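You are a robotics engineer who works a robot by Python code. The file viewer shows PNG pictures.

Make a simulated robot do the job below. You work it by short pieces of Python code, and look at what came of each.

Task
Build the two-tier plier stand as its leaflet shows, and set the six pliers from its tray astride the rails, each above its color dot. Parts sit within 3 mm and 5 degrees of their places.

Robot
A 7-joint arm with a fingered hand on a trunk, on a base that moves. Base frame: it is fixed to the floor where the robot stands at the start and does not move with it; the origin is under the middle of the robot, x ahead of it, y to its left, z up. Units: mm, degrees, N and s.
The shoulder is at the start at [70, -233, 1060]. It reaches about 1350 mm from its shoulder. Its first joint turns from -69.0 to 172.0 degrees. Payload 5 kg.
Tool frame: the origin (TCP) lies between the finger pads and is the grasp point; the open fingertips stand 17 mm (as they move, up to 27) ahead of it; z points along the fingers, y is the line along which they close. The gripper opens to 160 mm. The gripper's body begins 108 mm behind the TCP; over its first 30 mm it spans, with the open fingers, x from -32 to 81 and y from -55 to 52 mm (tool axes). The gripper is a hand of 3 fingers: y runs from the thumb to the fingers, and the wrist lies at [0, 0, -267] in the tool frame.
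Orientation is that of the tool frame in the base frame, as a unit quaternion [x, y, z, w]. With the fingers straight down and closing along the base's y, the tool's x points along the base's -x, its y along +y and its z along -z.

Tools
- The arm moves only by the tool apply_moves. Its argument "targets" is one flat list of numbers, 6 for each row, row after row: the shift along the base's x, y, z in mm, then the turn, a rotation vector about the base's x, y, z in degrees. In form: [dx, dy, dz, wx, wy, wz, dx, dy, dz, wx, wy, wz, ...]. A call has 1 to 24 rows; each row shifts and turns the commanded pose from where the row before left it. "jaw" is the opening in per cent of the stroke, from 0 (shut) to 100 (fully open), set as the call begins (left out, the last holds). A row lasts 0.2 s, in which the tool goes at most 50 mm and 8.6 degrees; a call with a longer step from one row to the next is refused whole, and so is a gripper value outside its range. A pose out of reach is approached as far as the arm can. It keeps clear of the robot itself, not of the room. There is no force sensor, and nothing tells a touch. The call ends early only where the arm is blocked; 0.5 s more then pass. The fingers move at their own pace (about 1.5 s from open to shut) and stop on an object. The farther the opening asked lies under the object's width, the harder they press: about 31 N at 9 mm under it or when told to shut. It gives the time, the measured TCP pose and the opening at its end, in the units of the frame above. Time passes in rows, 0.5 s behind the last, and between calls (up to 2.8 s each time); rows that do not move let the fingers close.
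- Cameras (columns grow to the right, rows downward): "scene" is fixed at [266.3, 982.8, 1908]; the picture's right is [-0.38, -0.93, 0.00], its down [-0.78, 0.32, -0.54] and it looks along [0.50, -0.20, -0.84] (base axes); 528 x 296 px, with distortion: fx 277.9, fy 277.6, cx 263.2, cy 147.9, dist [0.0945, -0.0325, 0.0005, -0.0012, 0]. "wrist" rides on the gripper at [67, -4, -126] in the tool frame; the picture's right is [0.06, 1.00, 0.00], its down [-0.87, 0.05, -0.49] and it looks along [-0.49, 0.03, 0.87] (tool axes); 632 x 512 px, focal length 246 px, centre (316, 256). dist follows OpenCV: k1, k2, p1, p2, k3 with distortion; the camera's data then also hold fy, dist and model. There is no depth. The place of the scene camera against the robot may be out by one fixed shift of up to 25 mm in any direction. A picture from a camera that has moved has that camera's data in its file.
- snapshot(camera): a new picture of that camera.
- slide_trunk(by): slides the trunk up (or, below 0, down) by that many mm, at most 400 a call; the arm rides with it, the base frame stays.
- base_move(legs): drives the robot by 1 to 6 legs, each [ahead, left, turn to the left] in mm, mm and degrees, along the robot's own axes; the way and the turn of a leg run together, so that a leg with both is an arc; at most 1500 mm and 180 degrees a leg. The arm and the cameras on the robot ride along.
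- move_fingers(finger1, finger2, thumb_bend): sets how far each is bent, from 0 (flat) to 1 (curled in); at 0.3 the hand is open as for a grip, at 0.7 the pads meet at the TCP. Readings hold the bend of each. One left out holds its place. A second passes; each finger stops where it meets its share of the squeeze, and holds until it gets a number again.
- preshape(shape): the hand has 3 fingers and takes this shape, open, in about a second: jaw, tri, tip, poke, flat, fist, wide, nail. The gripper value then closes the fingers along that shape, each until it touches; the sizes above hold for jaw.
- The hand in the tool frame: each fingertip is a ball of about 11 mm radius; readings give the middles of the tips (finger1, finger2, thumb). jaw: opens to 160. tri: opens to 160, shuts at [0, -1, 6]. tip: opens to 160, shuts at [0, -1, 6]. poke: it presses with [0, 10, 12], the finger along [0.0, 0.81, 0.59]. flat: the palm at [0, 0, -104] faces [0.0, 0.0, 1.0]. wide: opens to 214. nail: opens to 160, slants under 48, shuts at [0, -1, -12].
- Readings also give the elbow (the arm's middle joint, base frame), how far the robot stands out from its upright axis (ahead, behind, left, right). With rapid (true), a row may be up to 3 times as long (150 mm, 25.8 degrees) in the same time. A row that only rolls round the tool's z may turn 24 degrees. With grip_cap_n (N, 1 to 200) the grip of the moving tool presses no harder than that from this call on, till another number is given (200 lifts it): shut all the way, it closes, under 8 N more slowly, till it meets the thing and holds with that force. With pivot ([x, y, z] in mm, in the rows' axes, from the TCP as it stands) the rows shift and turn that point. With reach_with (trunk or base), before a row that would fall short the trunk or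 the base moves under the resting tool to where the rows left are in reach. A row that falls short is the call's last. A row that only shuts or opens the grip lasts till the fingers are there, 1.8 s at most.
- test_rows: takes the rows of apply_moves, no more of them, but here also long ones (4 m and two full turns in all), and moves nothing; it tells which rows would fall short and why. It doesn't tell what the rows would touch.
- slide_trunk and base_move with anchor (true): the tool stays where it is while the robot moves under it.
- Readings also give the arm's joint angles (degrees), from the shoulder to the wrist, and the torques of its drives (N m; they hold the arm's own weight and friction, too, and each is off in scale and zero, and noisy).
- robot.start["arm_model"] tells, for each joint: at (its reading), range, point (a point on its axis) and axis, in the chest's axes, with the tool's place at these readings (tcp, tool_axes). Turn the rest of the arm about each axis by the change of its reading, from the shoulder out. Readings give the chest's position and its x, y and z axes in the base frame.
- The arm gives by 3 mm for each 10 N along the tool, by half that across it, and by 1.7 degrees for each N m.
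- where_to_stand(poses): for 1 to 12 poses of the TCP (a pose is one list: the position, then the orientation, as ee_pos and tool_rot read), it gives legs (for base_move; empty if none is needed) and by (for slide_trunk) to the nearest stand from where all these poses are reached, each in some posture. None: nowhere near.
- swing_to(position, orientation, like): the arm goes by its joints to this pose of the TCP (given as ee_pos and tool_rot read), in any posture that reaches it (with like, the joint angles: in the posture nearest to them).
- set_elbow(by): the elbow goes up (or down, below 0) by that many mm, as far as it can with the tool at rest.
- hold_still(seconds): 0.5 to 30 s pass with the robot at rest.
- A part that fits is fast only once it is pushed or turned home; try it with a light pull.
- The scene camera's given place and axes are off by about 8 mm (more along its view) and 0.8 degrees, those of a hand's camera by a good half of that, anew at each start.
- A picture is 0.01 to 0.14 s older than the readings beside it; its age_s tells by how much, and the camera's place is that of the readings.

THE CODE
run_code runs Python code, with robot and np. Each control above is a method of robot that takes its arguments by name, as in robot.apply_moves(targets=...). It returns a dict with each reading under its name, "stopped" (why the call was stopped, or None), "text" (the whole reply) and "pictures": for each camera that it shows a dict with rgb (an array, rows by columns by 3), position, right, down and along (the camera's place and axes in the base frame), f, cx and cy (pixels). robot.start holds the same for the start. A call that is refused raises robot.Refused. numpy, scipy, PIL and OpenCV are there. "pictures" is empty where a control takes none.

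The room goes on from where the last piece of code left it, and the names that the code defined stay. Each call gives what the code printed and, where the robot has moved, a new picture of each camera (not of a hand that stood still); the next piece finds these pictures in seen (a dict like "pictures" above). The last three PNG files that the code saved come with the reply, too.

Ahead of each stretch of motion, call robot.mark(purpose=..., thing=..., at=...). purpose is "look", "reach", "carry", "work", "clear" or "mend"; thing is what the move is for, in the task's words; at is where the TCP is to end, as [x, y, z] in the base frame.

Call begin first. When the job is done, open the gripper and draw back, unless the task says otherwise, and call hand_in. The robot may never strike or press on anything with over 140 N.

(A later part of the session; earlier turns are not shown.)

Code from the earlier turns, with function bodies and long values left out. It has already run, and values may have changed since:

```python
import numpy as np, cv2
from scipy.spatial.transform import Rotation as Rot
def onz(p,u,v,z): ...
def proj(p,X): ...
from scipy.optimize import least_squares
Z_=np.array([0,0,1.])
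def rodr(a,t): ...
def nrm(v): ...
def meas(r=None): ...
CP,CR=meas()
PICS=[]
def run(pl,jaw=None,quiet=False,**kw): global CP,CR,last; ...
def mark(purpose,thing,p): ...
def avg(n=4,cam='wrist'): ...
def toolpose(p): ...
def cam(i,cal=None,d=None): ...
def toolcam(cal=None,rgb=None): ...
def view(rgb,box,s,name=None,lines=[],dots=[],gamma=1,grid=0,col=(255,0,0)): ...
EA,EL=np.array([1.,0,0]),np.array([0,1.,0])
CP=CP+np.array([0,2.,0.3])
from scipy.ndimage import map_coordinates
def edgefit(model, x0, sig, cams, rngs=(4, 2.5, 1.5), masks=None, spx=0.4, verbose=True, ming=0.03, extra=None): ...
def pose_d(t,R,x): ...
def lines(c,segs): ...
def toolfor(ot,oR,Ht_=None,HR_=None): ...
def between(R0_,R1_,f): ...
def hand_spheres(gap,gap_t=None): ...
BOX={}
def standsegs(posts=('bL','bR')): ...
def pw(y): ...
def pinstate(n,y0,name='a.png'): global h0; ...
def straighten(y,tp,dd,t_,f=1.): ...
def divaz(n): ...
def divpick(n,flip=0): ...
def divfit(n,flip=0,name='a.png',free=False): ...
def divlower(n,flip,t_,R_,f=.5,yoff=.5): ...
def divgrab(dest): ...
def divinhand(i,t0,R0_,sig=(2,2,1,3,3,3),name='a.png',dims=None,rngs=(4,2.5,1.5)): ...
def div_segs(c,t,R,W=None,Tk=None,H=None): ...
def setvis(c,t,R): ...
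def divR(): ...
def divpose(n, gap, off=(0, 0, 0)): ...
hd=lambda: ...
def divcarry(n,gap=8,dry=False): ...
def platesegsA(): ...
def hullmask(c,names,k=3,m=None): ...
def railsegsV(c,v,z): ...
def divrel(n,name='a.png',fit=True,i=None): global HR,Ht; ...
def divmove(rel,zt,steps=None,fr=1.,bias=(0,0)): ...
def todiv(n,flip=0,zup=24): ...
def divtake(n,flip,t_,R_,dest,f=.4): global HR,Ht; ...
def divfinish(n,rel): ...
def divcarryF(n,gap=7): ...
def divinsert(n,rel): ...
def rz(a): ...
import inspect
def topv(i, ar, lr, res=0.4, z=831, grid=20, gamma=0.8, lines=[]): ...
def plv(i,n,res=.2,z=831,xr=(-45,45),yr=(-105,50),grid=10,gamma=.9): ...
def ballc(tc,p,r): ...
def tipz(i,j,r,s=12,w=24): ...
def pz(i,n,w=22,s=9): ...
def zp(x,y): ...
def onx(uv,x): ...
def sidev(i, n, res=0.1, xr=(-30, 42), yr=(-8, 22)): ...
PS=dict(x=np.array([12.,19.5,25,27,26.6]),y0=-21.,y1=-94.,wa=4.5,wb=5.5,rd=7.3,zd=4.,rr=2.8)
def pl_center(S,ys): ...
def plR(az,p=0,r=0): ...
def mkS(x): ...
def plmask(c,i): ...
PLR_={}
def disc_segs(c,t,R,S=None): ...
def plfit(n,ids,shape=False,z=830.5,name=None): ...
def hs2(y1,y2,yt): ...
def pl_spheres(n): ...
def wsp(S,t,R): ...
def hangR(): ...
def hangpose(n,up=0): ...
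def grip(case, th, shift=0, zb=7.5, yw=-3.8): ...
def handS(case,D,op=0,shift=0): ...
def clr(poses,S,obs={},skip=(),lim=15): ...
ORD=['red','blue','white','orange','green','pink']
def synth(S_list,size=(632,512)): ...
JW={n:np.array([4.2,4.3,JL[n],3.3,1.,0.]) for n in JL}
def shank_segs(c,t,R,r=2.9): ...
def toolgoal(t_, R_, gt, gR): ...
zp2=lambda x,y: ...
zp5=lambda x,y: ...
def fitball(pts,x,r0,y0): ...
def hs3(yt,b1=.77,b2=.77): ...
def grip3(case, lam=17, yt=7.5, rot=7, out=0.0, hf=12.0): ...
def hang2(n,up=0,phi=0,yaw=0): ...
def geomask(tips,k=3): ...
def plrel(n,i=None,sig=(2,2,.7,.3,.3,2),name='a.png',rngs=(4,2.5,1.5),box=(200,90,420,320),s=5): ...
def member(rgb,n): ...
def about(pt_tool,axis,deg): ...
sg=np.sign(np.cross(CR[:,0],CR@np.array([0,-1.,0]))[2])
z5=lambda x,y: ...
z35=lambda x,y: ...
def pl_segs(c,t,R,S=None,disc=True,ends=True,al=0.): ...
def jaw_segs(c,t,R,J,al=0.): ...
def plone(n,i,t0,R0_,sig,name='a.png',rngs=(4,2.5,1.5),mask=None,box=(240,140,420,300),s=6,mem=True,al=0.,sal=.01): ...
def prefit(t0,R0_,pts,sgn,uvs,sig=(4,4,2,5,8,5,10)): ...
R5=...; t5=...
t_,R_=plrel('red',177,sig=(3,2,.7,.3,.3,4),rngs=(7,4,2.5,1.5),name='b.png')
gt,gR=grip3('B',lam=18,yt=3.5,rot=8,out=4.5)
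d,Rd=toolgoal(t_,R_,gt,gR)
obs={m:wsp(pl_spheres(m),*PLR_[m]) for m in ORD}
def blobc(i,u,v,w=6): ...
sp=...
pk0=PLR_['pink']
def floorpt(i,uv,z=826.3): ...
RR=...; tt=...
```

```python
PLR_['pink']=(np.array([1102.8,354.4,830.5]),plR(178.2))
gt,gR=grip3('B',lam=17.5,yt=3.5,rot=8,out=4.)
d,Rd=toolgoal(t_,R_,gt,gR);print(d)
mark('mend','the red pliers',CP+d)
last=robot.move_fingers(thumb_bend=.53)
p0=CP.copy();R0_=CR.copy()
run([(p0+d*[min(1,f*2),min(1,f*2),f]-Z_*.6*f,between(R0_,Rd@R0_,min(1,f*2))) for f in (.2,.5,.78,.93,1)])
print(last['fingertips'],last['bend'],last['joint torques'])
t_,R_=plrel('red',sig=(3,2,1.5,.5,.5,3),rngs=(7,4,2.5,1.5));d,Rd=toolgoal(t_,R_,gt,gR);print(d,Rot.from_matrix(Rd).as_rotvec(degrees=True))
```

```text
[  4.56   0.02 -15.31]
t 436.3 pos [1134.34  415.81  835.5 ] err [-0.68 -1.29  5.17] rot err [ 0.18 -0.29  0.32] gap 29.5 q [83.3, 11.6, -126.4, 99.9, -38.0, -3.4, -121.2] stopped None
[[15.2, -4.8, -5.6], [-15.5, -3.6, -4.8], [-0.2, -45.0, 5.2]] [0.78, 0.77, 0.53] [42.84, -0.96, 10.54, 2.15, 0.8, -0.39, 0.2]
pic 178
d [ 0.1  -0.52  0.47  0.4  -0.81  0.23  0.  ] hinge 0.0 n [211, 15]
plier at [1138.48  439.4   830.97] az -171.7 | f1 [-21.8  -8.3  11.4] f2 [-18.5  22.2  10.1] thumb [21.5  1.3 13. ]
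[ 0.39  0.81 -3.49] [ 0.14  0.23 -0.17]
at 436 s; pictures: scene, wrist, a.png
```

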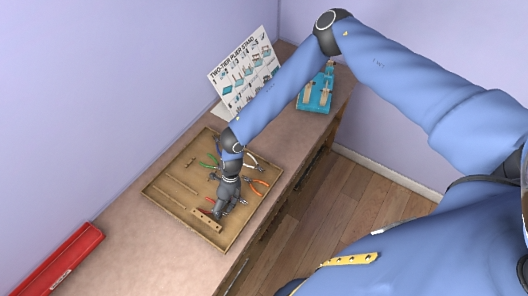

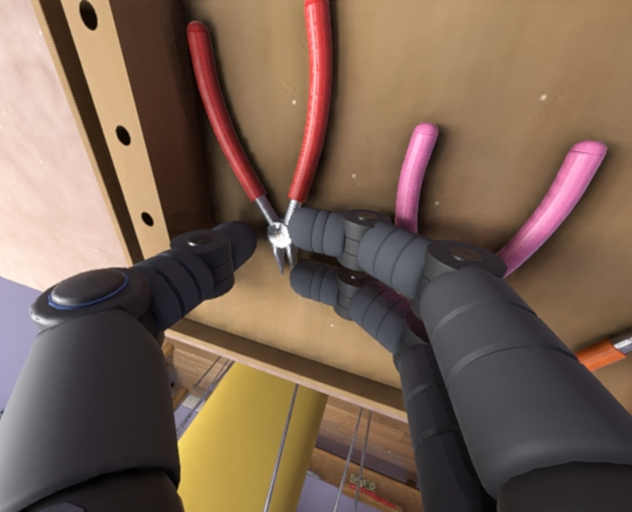

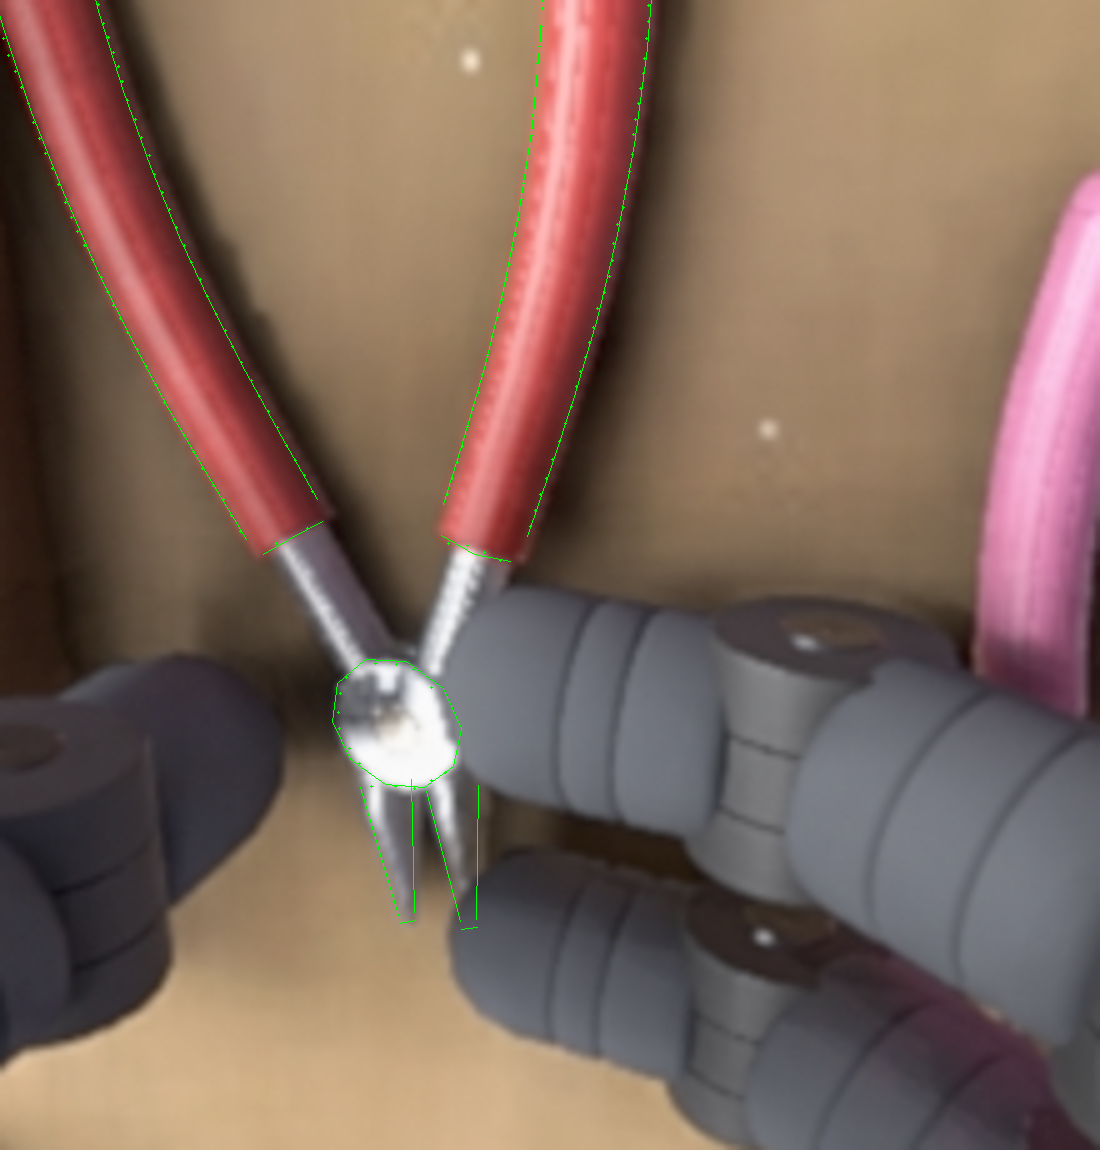

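```python
p1,R1=about((0,-4,-5),CR[:,0],3.5*sg);lat=-PLR_['red'][1][:,0]
run([(p1+lat*2+Z_*3.4,between(CR,R1,.5)),(p1+lat*3.5+Z_*2.9,R1)])
last=robot.move_fingers(finger1=.76,finger2=.76)
print(last['fingertips'],last['bend'],last['joint torques'],meas(last)[0]-CP)
t_,R_=plrel('red',sig=(3,2,1.5,.5,.5,3),rngs=(7,4,2.5,1.5))
```

```text
t 437.2 pos [1133.58  413.3   834.5 ] err [-1.95 -0.71  1.45] rot err [-0.27 -0.17 -0.2 ] gap 28.1 q [82.6, 13.6, -126.0, 99.7, -35.9, -1.5, -123.1] stopped None
[[15.0, -3.7, -3.0], [-14.5, -2.8, -2.7], [-0.6, -45.3, 5.2]] [0.76, 0.76, 0.53] [45.22, -1.99, 14.14, 3.23, 1.63, -0.11, 0.13] [-1.95 -0.71  1.65]
pic 179
d [ 0.28  0.47 -0.15  0.35 -0.69 -0.32  0.04] hinge 0.0 n [208, 16]
plier at [1137.97  439.61  830.35] az -172.0 | f1 [-25.5  -7.4   8.7] f2 [-22.1  21.9   8.2] thumb [18.1  2.2 15.7]
at 438 s; pictures: scene, wrist, a.png
```

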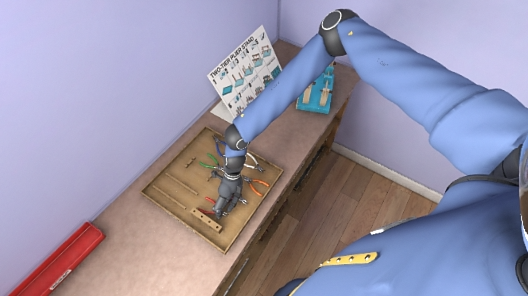

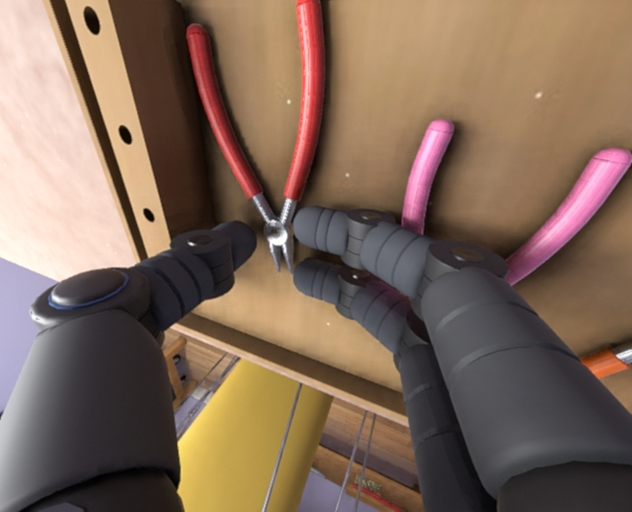

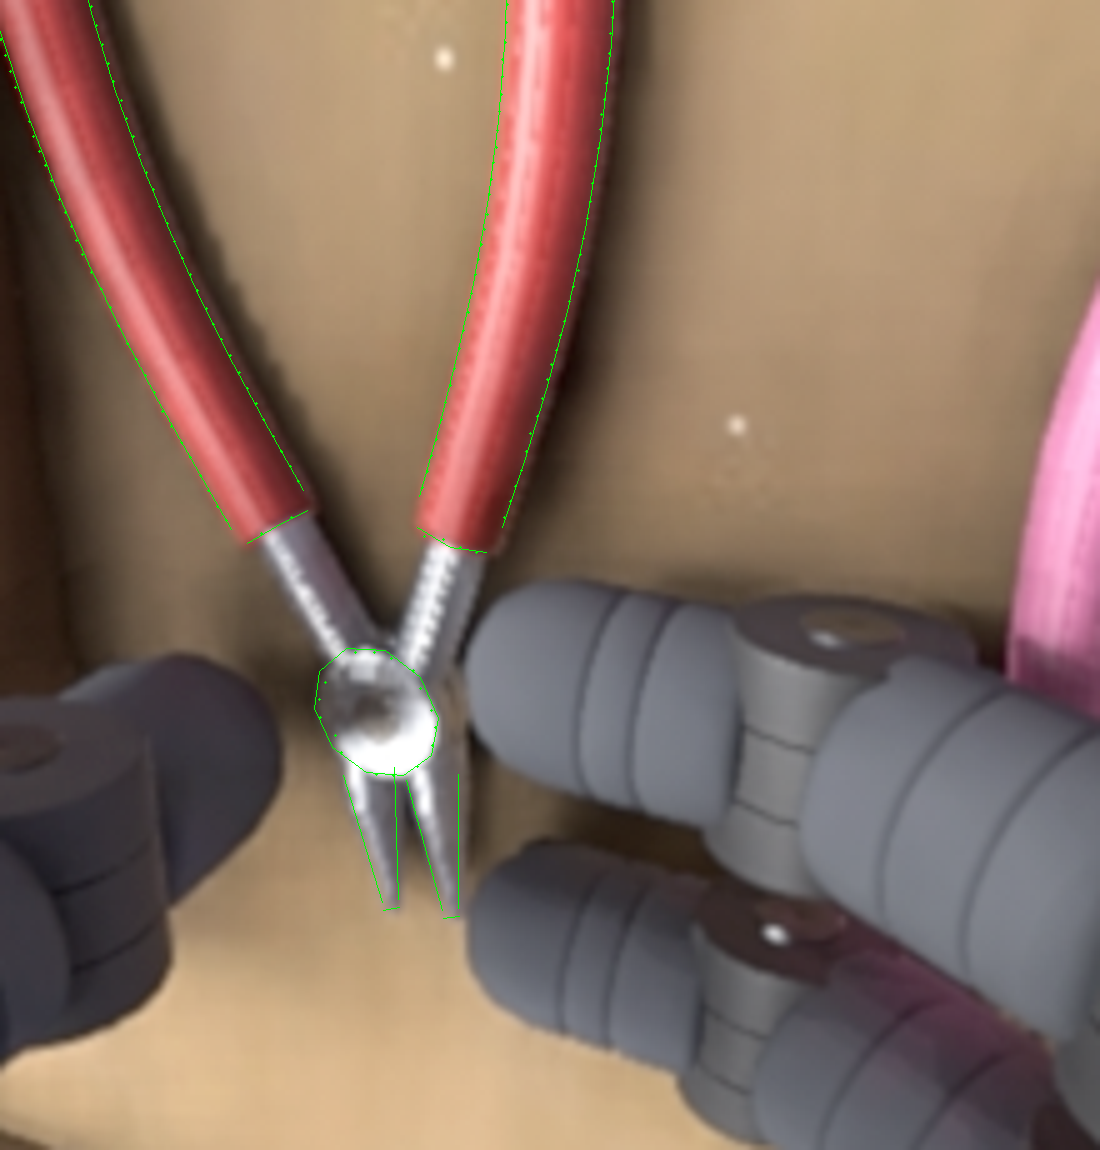

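```python
run([(CP-lat*1.2-Z_*2.6,CR)]);print(last['fingertips'],last['joint torques'])
last=robot.move_fingers(thumb_bend=.66);print(last['fingertips'],last['bend'],last['joint torques'],meas(last)[0]-CP)
last=robot.hold_still(seconds=.7);print(last['fingertips'],last['bend'],last['joint torques'],meas(last)[0]-CP)
p_=avg();i=len(PICS)-1
def plgrip(n,i,t0,R0_,al,name='a.png',box=(170,0,390,320),s=3.5,sig=(2,2,1.5,3,6,4),rngs=((8,5,3,2),(3,2,1.5))):
    for k,rg in enumerate(rngs): t0,R0_=plone(n,i,t0,R0_,sig,name if k==len(rngs)-1 else None,rg,box=box,s=s,al=al,sal=3);al=plone.al
    tt,RR=toolpose(PICS[i]);W=RR@R0_
    print('world',tt+RR@t0,'pitch',np.degrees(np.arcsin(W[2,1])).round(1),'roll',np.degrees(np.arcsin(W[2,0])).round(1),'tips in plier',((PICS[i]['tips']-t0)@R0_).round(1).tolist());return t0,R0_,al
t6,R6,al6=plgrip('red',i,t5+np.array([-3.5,1,1]),R5,10)
```

```text
t 438.8 pos [1133.97  413.16  833.1 ] err [-1.39 -2.04  2.63] rot err [-0.27 -0.17 -0.2 ] gap 31.2 q [82.4, 13.6, -126.0, 99.6, -35.8, -1.7, -123.2] stopped None
[[15.0, -3.7, -3.0], [-14.5, -2.8, -2.7], [-0.6, -45.3, 5.2]] [44.28, -3.19, 13.14, 3.57, 1.4, -0.06, 0.33]
[[15.3, 0.2, -1.8], [-15.3, 0.7, -1.9], [0.3, -29.5, 6.5]] [0.75, 0.75, 0.63] [43.29, 0.64, 10.85, 0.24, 0.24, -1.44, 0.3] [-1.13  0.45  3.93]
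[[15.3, 0.2, -1.8], [-14.8, 0.1, -0.8], [0.3, -29.5, 6.5]] [0.75, 0.75, 0.63] [42.51, 0.21, 10.85, 0.26, 0.41, -1.44, 0.12] [-1.1   0.31  3.93]
pic 180
d [-5.01 -0.85  1.24  2.16  1.39  3.54 -0.3 ] hinge 12.3 n [159, 4]
d [-0.59 -0.42  2.35  0.93  1.11  0.24 -0.33] hinge 12.3 n [153, 5]
world [1140.23  427.23  835.01] pitch -1.0 roll 14.0 tips in plier [[-13.5, -6.3, 4.6], [-7.1, 23.1, 2.9], [19.5, 2.1, 0.0]]
at 441 s; pictures: scene, wrist, a.png
```

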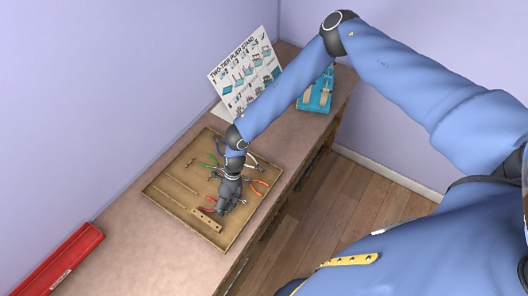

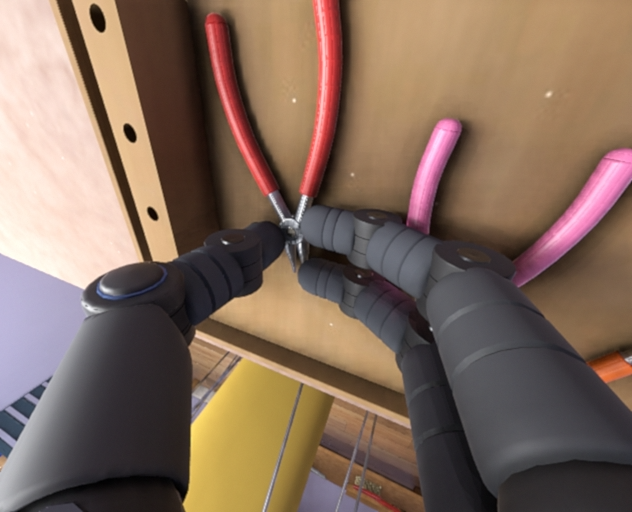

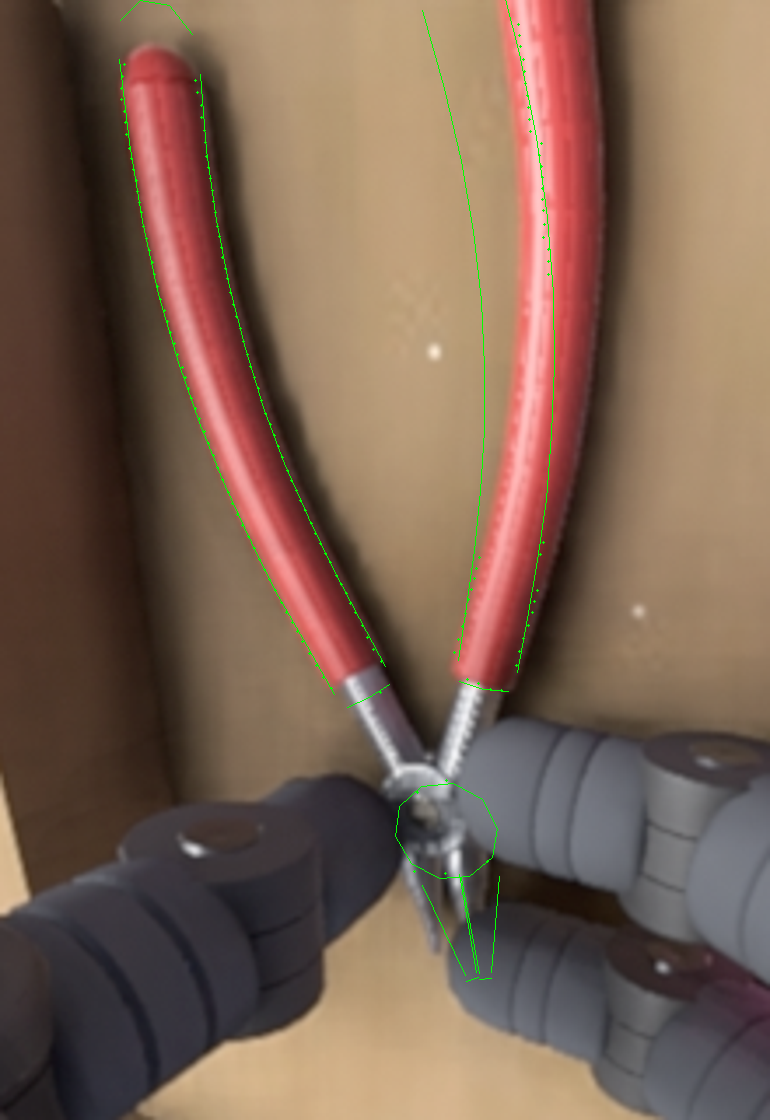

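```python
def plblob(n,i,t0,R0_,al=0.,sig=(4,4,3,6,10,6,6),thr=150,mask=None,rad=22):
    # coarse fit: every coloured pixel near the model must lie on a sleeve, and the sleeves' middle lines on coloured pixels
    from scipy.ndimage import distance_transform_edt,binary_closing,binary_fill_holes
    rgb=PICS[i]['rgb'];tc=toolcam();vis=geomask(PICS[i]['tips']) if mask is None else mask
    B=binary_fill_holes(binary_closing(member(rgb,n)[...,0]>thr,np.ones((5,5))))&vis
    ys=np.linspace(PS['y0']-3,PS['y1']+4,26);xs,_=pl_center(PS,ys)
    def cl(x):
        t,R=pose_d(t0,R0_,x[:6]);return np.vstack([t+np.c_[sg*xs,ys,0*ys]@(R@rodr(Z_,np.radians(-sg*(al+x[6])/2))).T for sg in(1,-1)])
    P0=proj(tc,cl(np.zeros(7)));V_,U_=np.nonzero(B);Q=np.c_[U_,V_][np.linalg.norm(np.c_[U_,V_][:,None]-P0[None],axis=2).min(1)<rad][::5]
    Dt=distance_transform_edt(~(B|~vis))
    def f(x):
        W=cl(x);P_=proj(tc,W);rp=4.3*tc['f']/((W-tc['position'])@tc['along'])
        D_=np.linalg.norm(Q[:,None]-P_[None],axis=2);k_=D_.argmin(1);r1=np.maximum(D_.min(1)-rp[k_]*.8,0)
        ins=(P_[:,0]>0)&(P_[:,0]<631)&(P_[:,1]>0)&(P_[:,1]<511)
        r2=map_coordinates(Dt,[np.clip(P_[:,1],0,511),np.clip(P_[:,0],0,631)],order=1)*ins
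        return np.r_[r1*.7,r2*2,x/np.array(sig)]
    s_=least_squares(f,np.zeros(7),loss='soft_l1',x_scale=np.array(sig,float));x=s_.x
    return (*pose_d(t0,R0_,x[:6]),al+x[6])
def plgrip(n,i,t0,R0_,al,name='a.png',box=(170,0,390,320),s=3.5,sig=(2,2,1.5,3,6,4),mask=None):
    t0,R0_,al=plblob(n,i,t0,R0_,al,mask=mask)
    for k,rg in enumerate(((4,3,2),(2,1.5))): t0,R0_=plone(n,i,t0,R0_,sig,name if k==1 else None,rg,box=box,s=s,al=al,sal=3,mask=mask);al=plone.al
    tt,RR=toolpose(PICS[i]);W=RR@R0_
    print('world',tt+RR@t0,'pitch',np.degrees(np.arcsin(W[2,1])).round(1),'roll',np.degrees(np.arcsin(W[2,0])).round(1),'tips in plier',((PICS[i]['tips']-t0)@R0_).round(1).tolist());return t0,R0_,al
t6,R6,al6=plgrip('red',180,t_+np.array([0,7,0]),R_,3)
```

```text
d [ -1.75  -2.3   -0.36  10.24 -12.27   6.56  -0.11] hinge 5.3 n [219, 9]
d [-0.2  -0.11  0.4   0.3  -0.08  0.14 -0.11] hinge 5.3 n [219, 8]
world [1141.27  431.95  832.  ] pitch -1.2 roll 5.2 tips in plier [[-17.8, -5.8, 5.8], [-13.4, 24.0, 5.4], [14.8, 5.0, 6.5]]
at 441 s; pictures: a.png
```

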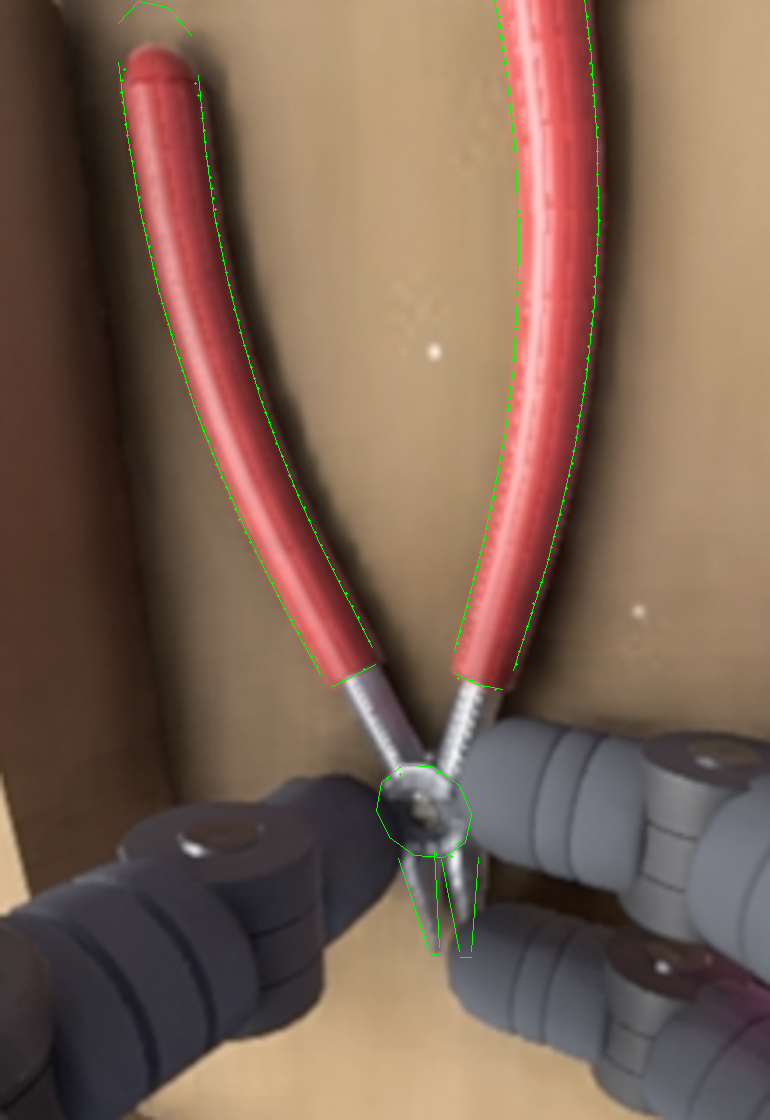

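```python
def endpts(tc,t,R,al):
    out=[]
    for sg in(1,-1):
        Rh=R@rodr(Z_,np.radians(-sg*al/2));ys=np.array([-80,PS['y1']+4.4]);xs,_=pl_center(PS,ys);W=t+np.c_[sg*xs,ys,0*ys]@Rh.T
        a,b=proj(tc,W);d=nrm(b-a);v=nrm(W[1]-tc['position']);e=nrm(W[1]-W[0]);e=nrm(e-v*(e@v));out.append((a,d,(proj(tc,W[1]+e*4.3)[0]-a)@d))
    return out
def plone(n,i,t0,R0_,sig,name='a.png',rngs=(4,2.5,1.5),mask=None,box=(240,140,420,300),s=6,mem=True,al=0.,sal=.01):
    p_=PICS[i];tc=toolcam(rgb=p_['rgb']);m=geomask(p_['tips']) if mask is None else mask;cm=dict(tc,rgb=member(p_['rgb'],n) if mem else p_['rgb'])
    ends=[]
    for k,(a,d,L) in enumerate(endpts(tc,t0,R0_,al)):
        ts=np.arange(-12,L+25,.5);P_=a+ts[:,None]*d;ok=(P_[:,0]>1)&(P_[:,0]<630)&(P_[:,1]>1)&(P_[:,1]<510)
        ok[ok]=m[P_[ok,1].astype(int),P_[ok,0].astype(int)];nn=np.array([-d[1],d[0]])
        v=np.max([map_coordinates(cm['rgb'][...,0].astype(float),[P_[:,1]+e*nn[1],P_[:,0]+e*nn[0]],order=1) for e in(-4,-2,0,2,4)],0)
        on=np.nonzero((v>140)&ok)[0]
        if mem and len(on)>6 and on[-1]+4<len(ts) and ok[on[-1]+4]: ends.append((k,P_[on[-1]],d))
    def extra(x):
        E=endpts(tc,*pose_d(t0,R0_,x[:6]),al+x[7]);return [((E[k][0]+E[k][1]*E[k][2])-q)@d/.35 for k,q,d in ends]
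    def mod(x,j):
        t,R=pose_d(t0,R0_,x[:6]);S=dict(PS,wa=PS['wa']-.25+x[6],wb=PS['wb']-.25+x[6])
        return pl_segs(tc,t,R,S,disc=False,al=al+x[7]) if j==0 else disc_segs(tc,t,R)
    x=edgefit(mod,np.zeros(8),list(sig)+[.1,sal],[cm,tc],rngs,masks=[m,m],ming=.04,verbose=False,extra=extra)
    t,R=pose_d(t0,R0_,x[:6]);plone.al=al+x[7];print('d',x[:7].round(2),'hinge',plone.al.round(1),'n',[len(e) for e in edgefit.E],'ends',np.round(extra(x),1))
    if name: view(p_['rgb'],box,s,name,lines=lines(tc,mod(x,0)+mod(x,1)+jaw_segs(tc,t,R,JW[n],plone.al)),dots=[e[:,1:] for e in edgefit.E if len(e)],gamma=.8,col=(0,255,0))
    return t,R
t6,R6,al6=plgrip('red',180,t6,R6,al6)
_=plgrip('red',179,t_,R_,0,'b.png')
```

```text
d [  5.52  -0.3   -8.05   4.75 -10.8    2.99  -0.02] hinge 3.1 n [215, 10] ends [-0.2]
d [ 0.75  0.22 -1.27 -0.67 -0.45 -0.45  0.  ] hinge 3.1 n [215, 9] ends [-0.]
world [1140.96  432.22  831.05] pitch 0.7 roll 1.7 tips in plier [[-18.5, -5.4, 5.9], [-13.4, 24.3, 4.7], [14.2, 4.7, 8.2]]
d [  4.75  -0.13  -6.87   4.55 -11.     3.28   0.04] hinge 0.3 n [208, 18] ends [-1.]
d [ 0.39  0.13 -0.6  -0.27 -0.25 -0.2   0.05] hinge 0.3 n [208, 17] ends [-0.7]
world [1137.96  439.62  830.3 ] pitch 0.5 roll 1.6 tips in plier [[-25.4, -7.4, 9.2], [-22.0, 21.9, 8.5], [18.3, 2.2, 15.4]]
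at 441 s; pictures: a.png, b.png
```

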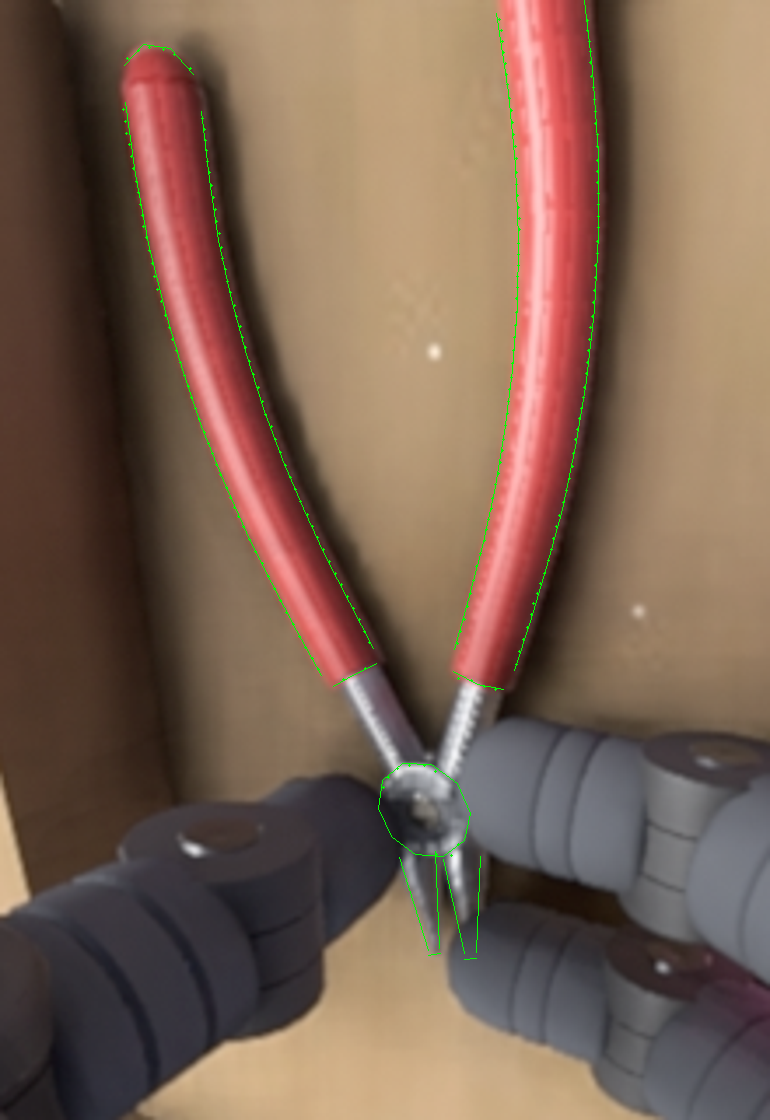

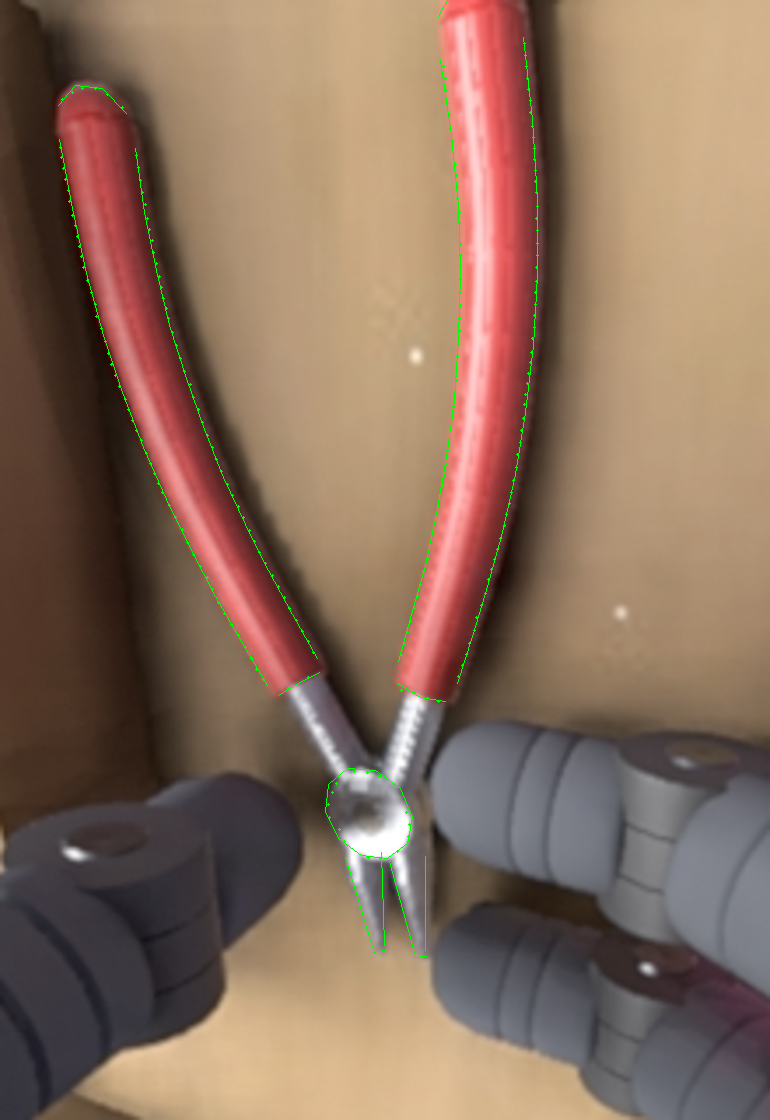

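```python
def plgrip(n,i,t0,R0_,al,name='a.png',box=(170,0,390,320),s=3.5,sig=(2,2,1.5,3,6,4),mask=None,rngs=((7,4,3,2),(2,1.5))):
    for k,rg in enumerate(rngs): t0,R0_=plone(n,i,t0,R0_,sig,name if k==len(rngs)-1 else None,rg,box=box,s=s,al=al,sal=3,mask=mask);al=plone.al
    tt,RR=toolpose(PICS[i]);W=RR@R0_
    print('world',tt+RR@t0,'pitch',np.degrees(np.arcsin(W[2,1])).round(1),'roll',np.degrees(np.arcsin(W[2,0])).round(1),'tips in plier',((PICS[i]['tips']-t0)@R0_).round(1).tolist());return t0,R0_,al
mark('carry','the red pliers',toolfor(*hang2('red',12,8),t6,R6)[0])
run([(CP+Z_*z,CR) for z in (2,5,7.5)]);print(last['fingertips'],last['bend'],last['joint torques'])
p_=avg();t7,R7,al7=plgrip('red',len(PICS)-1,t6,R6,al6)
```

```text
t 441.6 pos [1134.2   415.43  838.7 ] err [-1.16  0.23  0.73] rot err [ 0.1  -0.21  0.04] gap 13.7 q [82.8, 13.9, -125.7, 100.1, -35.9, -1.4, -123.1] stopped None
[[15.4, 1.4, 0.3], [-15.1, -0.4, -2.6], [-0.2, -21.9, 5.0]] [0.75, 0.76, 0.66] [44.4, -1.47, 13.9, 2.78, 1.42, -0.15, 0.33]
pic 181
d [  6.17  -4.11   2.04  -6.57 -17.75  -8.91   0.2 ] hinge 7.0 n [127, 4] ends []
d [-0.07  0.18 -0.72 -1.37 -3.26 -0.3   0.09] hinge 7.5 n [128, 5] ends []
world [1144.24  438.05  836.52] pitch -5.3 roll 22.7 tips in plier [[-22.3, -6.2, 10.4], [-20.1, 23.8, 16.4], [1.0, 9.6, 6.8]]
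at 442 s; pictures: scene, wrist, a.png
```

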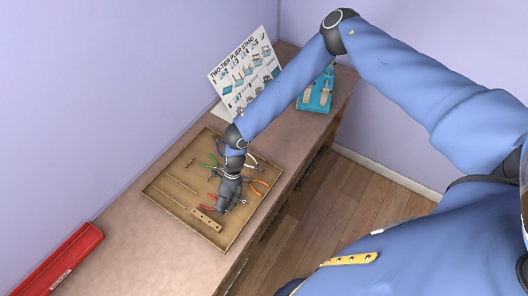

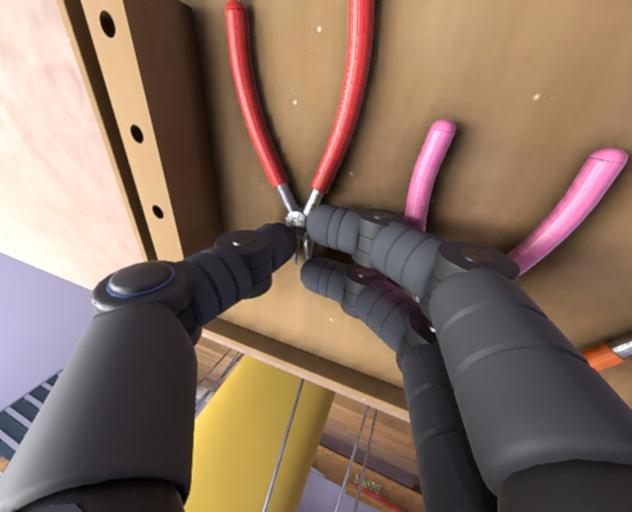

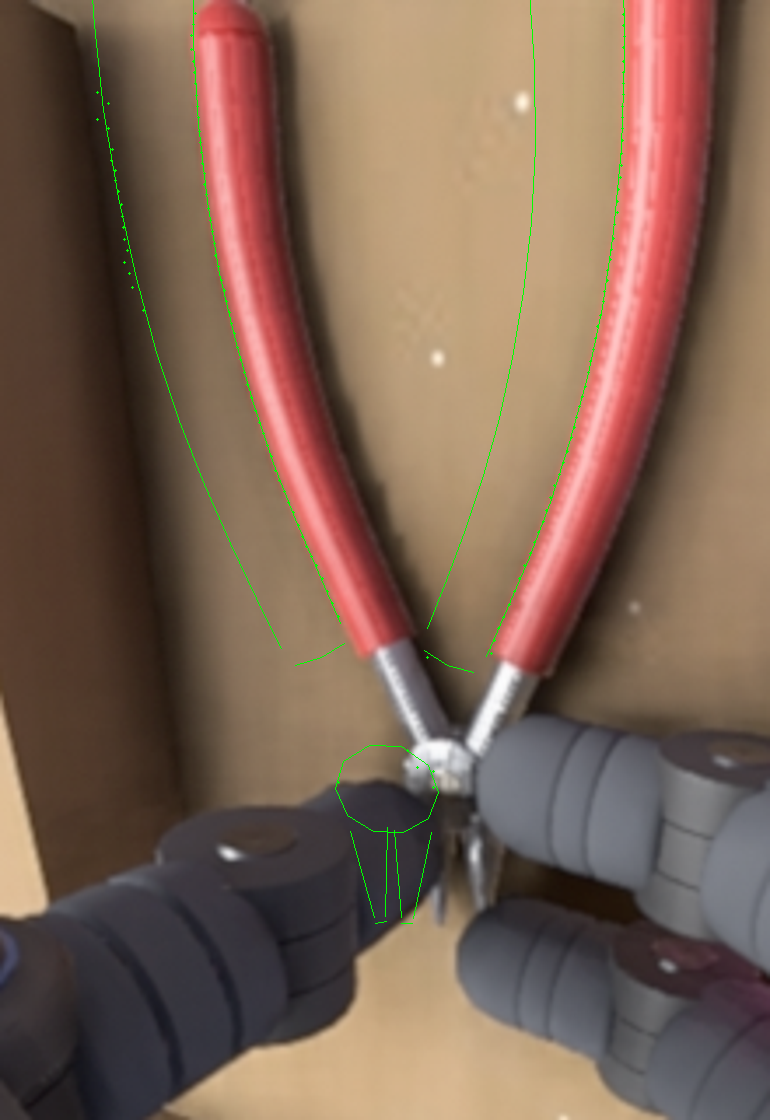

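```python
tt,RR=toolpose(PICS[181]);t0w,R0w=np.array([1144,431.,831]),plR(-178.)
t7,R7,al=prefit((t0w-tt)@RR,RR.T@R0w,[(0,0,4),(11.4,-19.7,0),(-11.4,-19.7,0),(26.2,-89.5,0),(4.15,27.,0)],[0,-1,1,-1,1],[z35(445,775),z35(387,648),z35(522,668),z35(230,32),z35(441,920)],(4,4,3,5,8,5,5))
t7,R7,al7=plgrip('red',181,t7,R7,al)
```

```text
[-1.9 -0.3 -0.3 -1.9  4.   1.  -0.7] [-0.2  4.8 -0.5 -1.2  0.5 -2.   0.2  0.3 -0.2 -2. ]
d [-0.17 -0.14  1.23  1.76 -8.68  0.09 -0.11] hinge 2.0 n [217, 7] ends []
d [-0.13 -0.08  0.34  0.08 -0.19  0.01 -0.12] hinge 2.1 n [218, 7] ends []
world [1144.6   428.87  832.27] pitch -0.1 roll 4.8 tips in plier [[-15.3, -4.2, 7.1], [-12.8, 26.2, 10.5], [9.2, 10.1, 9.3]]
at 442 s; pictures: a.png
```

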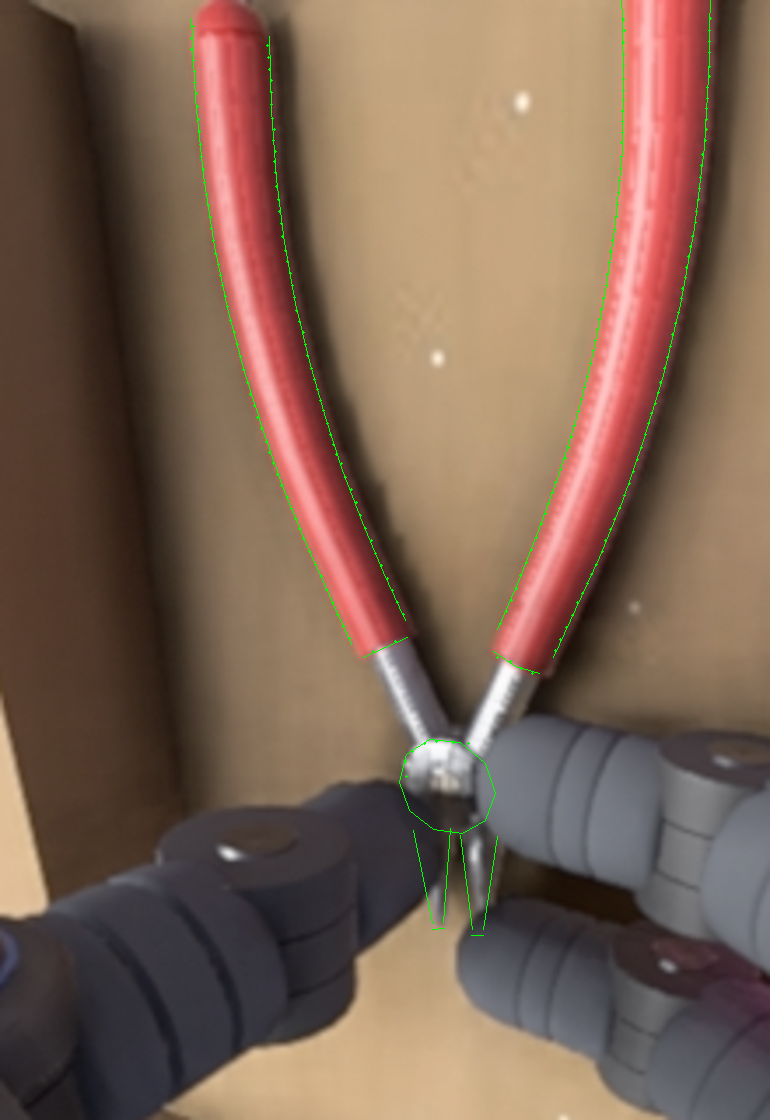

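```python
tt,RR=toolpose(PICS[181]);t0,R0_=np.array([1103.,351,830.5]),plR(175.5)
t,R=plone('pink',181,(t0-tt)@RR,RR.T@R0_,(3,3,.7,.3,.3,4),'a.png',(12,7,4,2.5,1.5),box=(350,80,632,300),s=4);azp=np.degrees(np.arctan2((RR@R)[1,1],(RR@R)[0,1]));print('pink',tt+RR@t,azp)
PLR_['pink']=(np.array([*(tt+RR@t)[:2],830.5]),plR(azp))
W=RR@R7;print(np.degrees(np.arctan2(W[1,1],W[0,1])))
def hs4(y1,y2=None,yt=None):
    # nail shape; y = middle of the tips
    y2=y1 if y2 is None else y2;yt=-y1-.5 if yt is None else yt;S=[]
    def chain(ps,rs):
        for (a,b,ra_,rb) in zip(ps[:-1],ps[1:],rs[:-1],rs[1:]):
            for s_ in np.linspace(0,1,6): S.append((*(np.array(a)*(1-s_)+np.array(b)*s_),ra_*(1-s_)+rb*s_))
    for x,y in((15,y1),(-15,y2)): chain([(x,y,-12),(x,y+23.8,-21.4),(x,69.4+(y-24.5)*.62,-56.3-(y-24.5)*.3),(x,41,-104)],[10.3,12,13.5,15])
    y=-yt;chain([(0,yt,-12.8),(0,yt-22.6,-23),(0,-75-(y-32)*.58,-60-(y-32)*.35),(0,-41,-104)],[11.3,12.5,15,16])
    for x,y,sg_ in((15,y1,1),(-15,y2,1),(0,yt,-1)):
        for dx in(-5.3,0,5.3): S.append((x+dx,y-sg_*7.6,0,1.))
    return np.vstack([S,hand_spheres(20)[45:]])
def grip4(lam=0,yt=3.,rot=0,off=0,th=0):
    l_=np.radians(lam);d=np.array([0,np.sin(l_),np.cos(l_)]);e=np.array([0,np.cos(l_),-np.sin(l_)]);hx=np.array([1.,0,0])
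    r_=np.radians(rot);Y=hx*np.cos(r_)+e*np.sin(r_);R=np.stack([np.cross(Y,-d),Y,-d],1)
    return np.array([0,0,-12.4])+e*off+d*(13.2-4.2)-Y*yt,R
for sl,daz in((0,0),(10,0),(14,0),(14,-6),(18,-8),(18,0)):
    Pk=(np.array([1144.6,428.9-sl,830.5]),plR(180-daz));p,R=toolfor(*Pk,*grip4(rot=5,off=-1.5))
    obs={'pink':wsp(pl_spheres('pink'),*PLR_['pink']),'self':wsp(pl_spheres('red'),*Pk)}
    print(sl,daz,{a:(b[0],b[2]) for a,b in clr([(p,R)],hs4(22),obs,lim=12,skip=('table',)).items()},'plier-pink',clr([Pk],pl_spheres('red'),{'pink':obs['pink']},lim=40,skip=('table',)))
```

```text
d [ 1.27  0.18 -0.13  0.07 -0.27 -0.65  0.26] hinge 0.0 n [153, 0] ends [ 0.7 -1.9]
pink [1102.92  352.28  830.37] 174.8465664946699
-176.77849498145014
0 0 {'holder': (-9.4, [-15, 55, -35]), 'self': (3.5, [-20, 14, 0]), 'pink': (8.5, [0, -45, -23])} plier-pink {'pink': (25.1, 0, [-25, -58, 0]), 'holder': (25.8, 0, [27, -79, 0]), 'bar3': (37.0, 0, [26, -90, 0])}
10 0 {'holder': (-1.7, [-15, 55, -35]), 'self': (3.5, [-20, 14, 0]), 'pink': (3.6, [0, -45, -23])} plier-pink {'pink': (15.4, 0, [-24, -53, 0]), 'bar3': (34.0, 0, [26, -90, 0]), 'holder': (35.8, 0, [27, -79, 0])}
14 0 {'holder': (1.2, [-15, 59, -42]), 'pink': (2.1, [0, -41, -21]), 'self': (3.5, [-20, 14, 0])} plier-pink {'pink': (11.5, 0, [-24, -53, 0]), 'bar3': (33.4, 0, [26, -90, 0]), 'holder': (39.8, 0, [27, -79, 0])}
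14 -6 {'holder': (1.0, [-15, 59, -42]), 'pink': (2.0, [0, -41, -21]), 'self': (3.5, [-20, 14, 0])} plier-pink {'pink': (17.4, 0, [-23, -48, 0]), 'holder': (31.5, 0, [26, -90, 0]), 'bar3': (38.4, 0, [26, -90, 0])}
18 -8 {'pink': (0.5, [0, -36, -19]), 'self': (3.5, [-20, 14, 0]), 'holder': (4.0, [-15, 59, -42])} plier-pink {'pink': (15.3, 0, [-23, -48, 0]), 'holder': (32.5, 0, [26, -90, 0]), 'bar3': (39.3, 0, [26, -90, 0])}
18 0 {'pink': (0.7, [0, -36, -19]), 'self': (3.5, [-20, 14, 0]), 'holder': (4.3, [-15, 59, -42])} plier-pink {'pink': (7.5, 0, [-24, -53, 0]), 'bar3': (33.3, 0, [26, -90, 0])}
at 442 s; pictures: a.png
```

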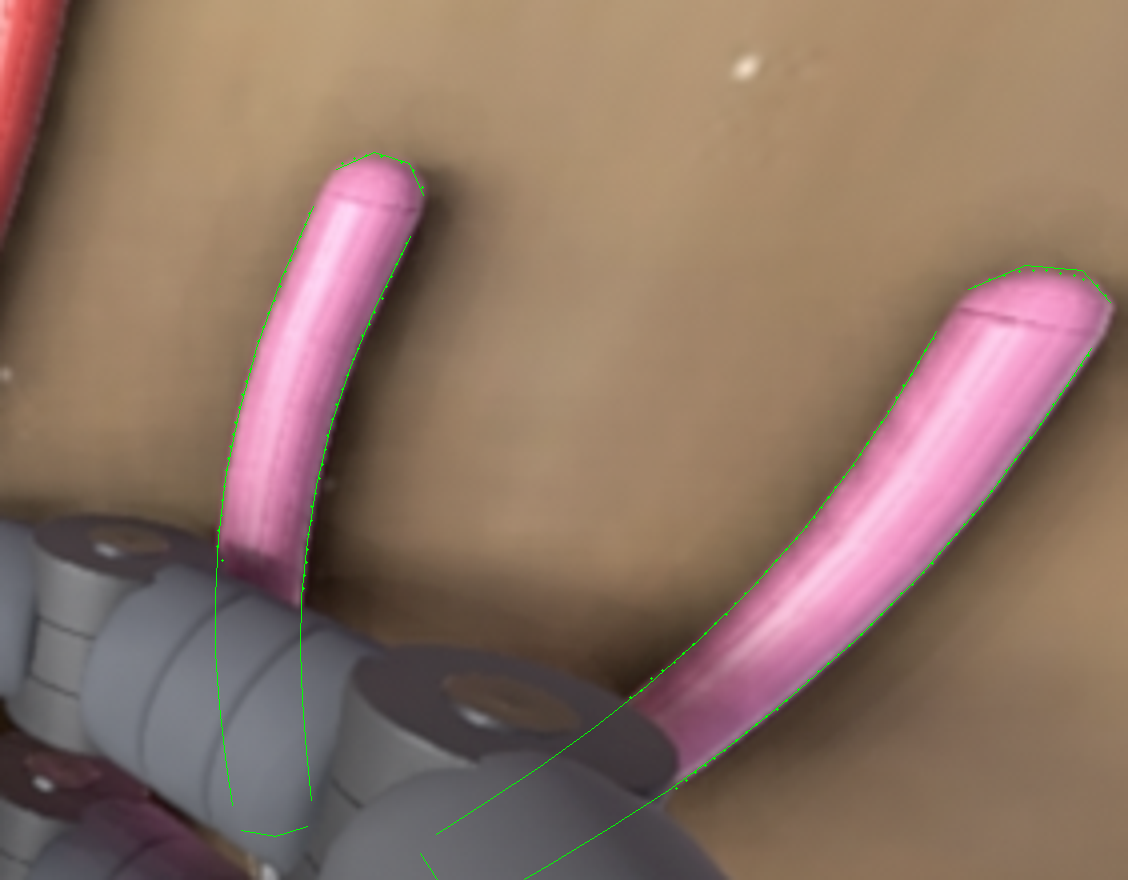

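```python
p1,R1=about((0,-22,5),CR[:,0],-9*sg)
mark('mend','the red pliers',p1-EL*17)
run([(CP+(p1-CP)*a-EL*b-Z_*c_,between(CR,R1,a)) for a,b,c_ in((.4,1,.3),(.8,4,.6),(1,9,.8),(1,14,.8),(1,17,.8))])
print(last['fingertips'],last['bend'],last['joint torques'])
p_=avg();view(p_['rgb'],(170,0,632,330),3,'a.png',grid=20);
```

```text
t 443.1 pos [1135.37  396.52  843.  ] err [-0.03 -1.42  2.3 ] rot err [0.33 0.06 0.36] gap 6.9 q [83.3, 11.5, -124.0, 100.3, -45.2, -5.9, -120.1] stopped None
[[15.8, -3.2, -3.5], [-14.7, -2.7, -3.1], [0.1, -17.3, 4.6]] [0.76, 0.76, 0.67] [43.6, -0.19, 10.96, 0.93, 0.13, -0.68, 0.21]
pic 182
at 443 s; pictures: scene, wrist, a.png
```

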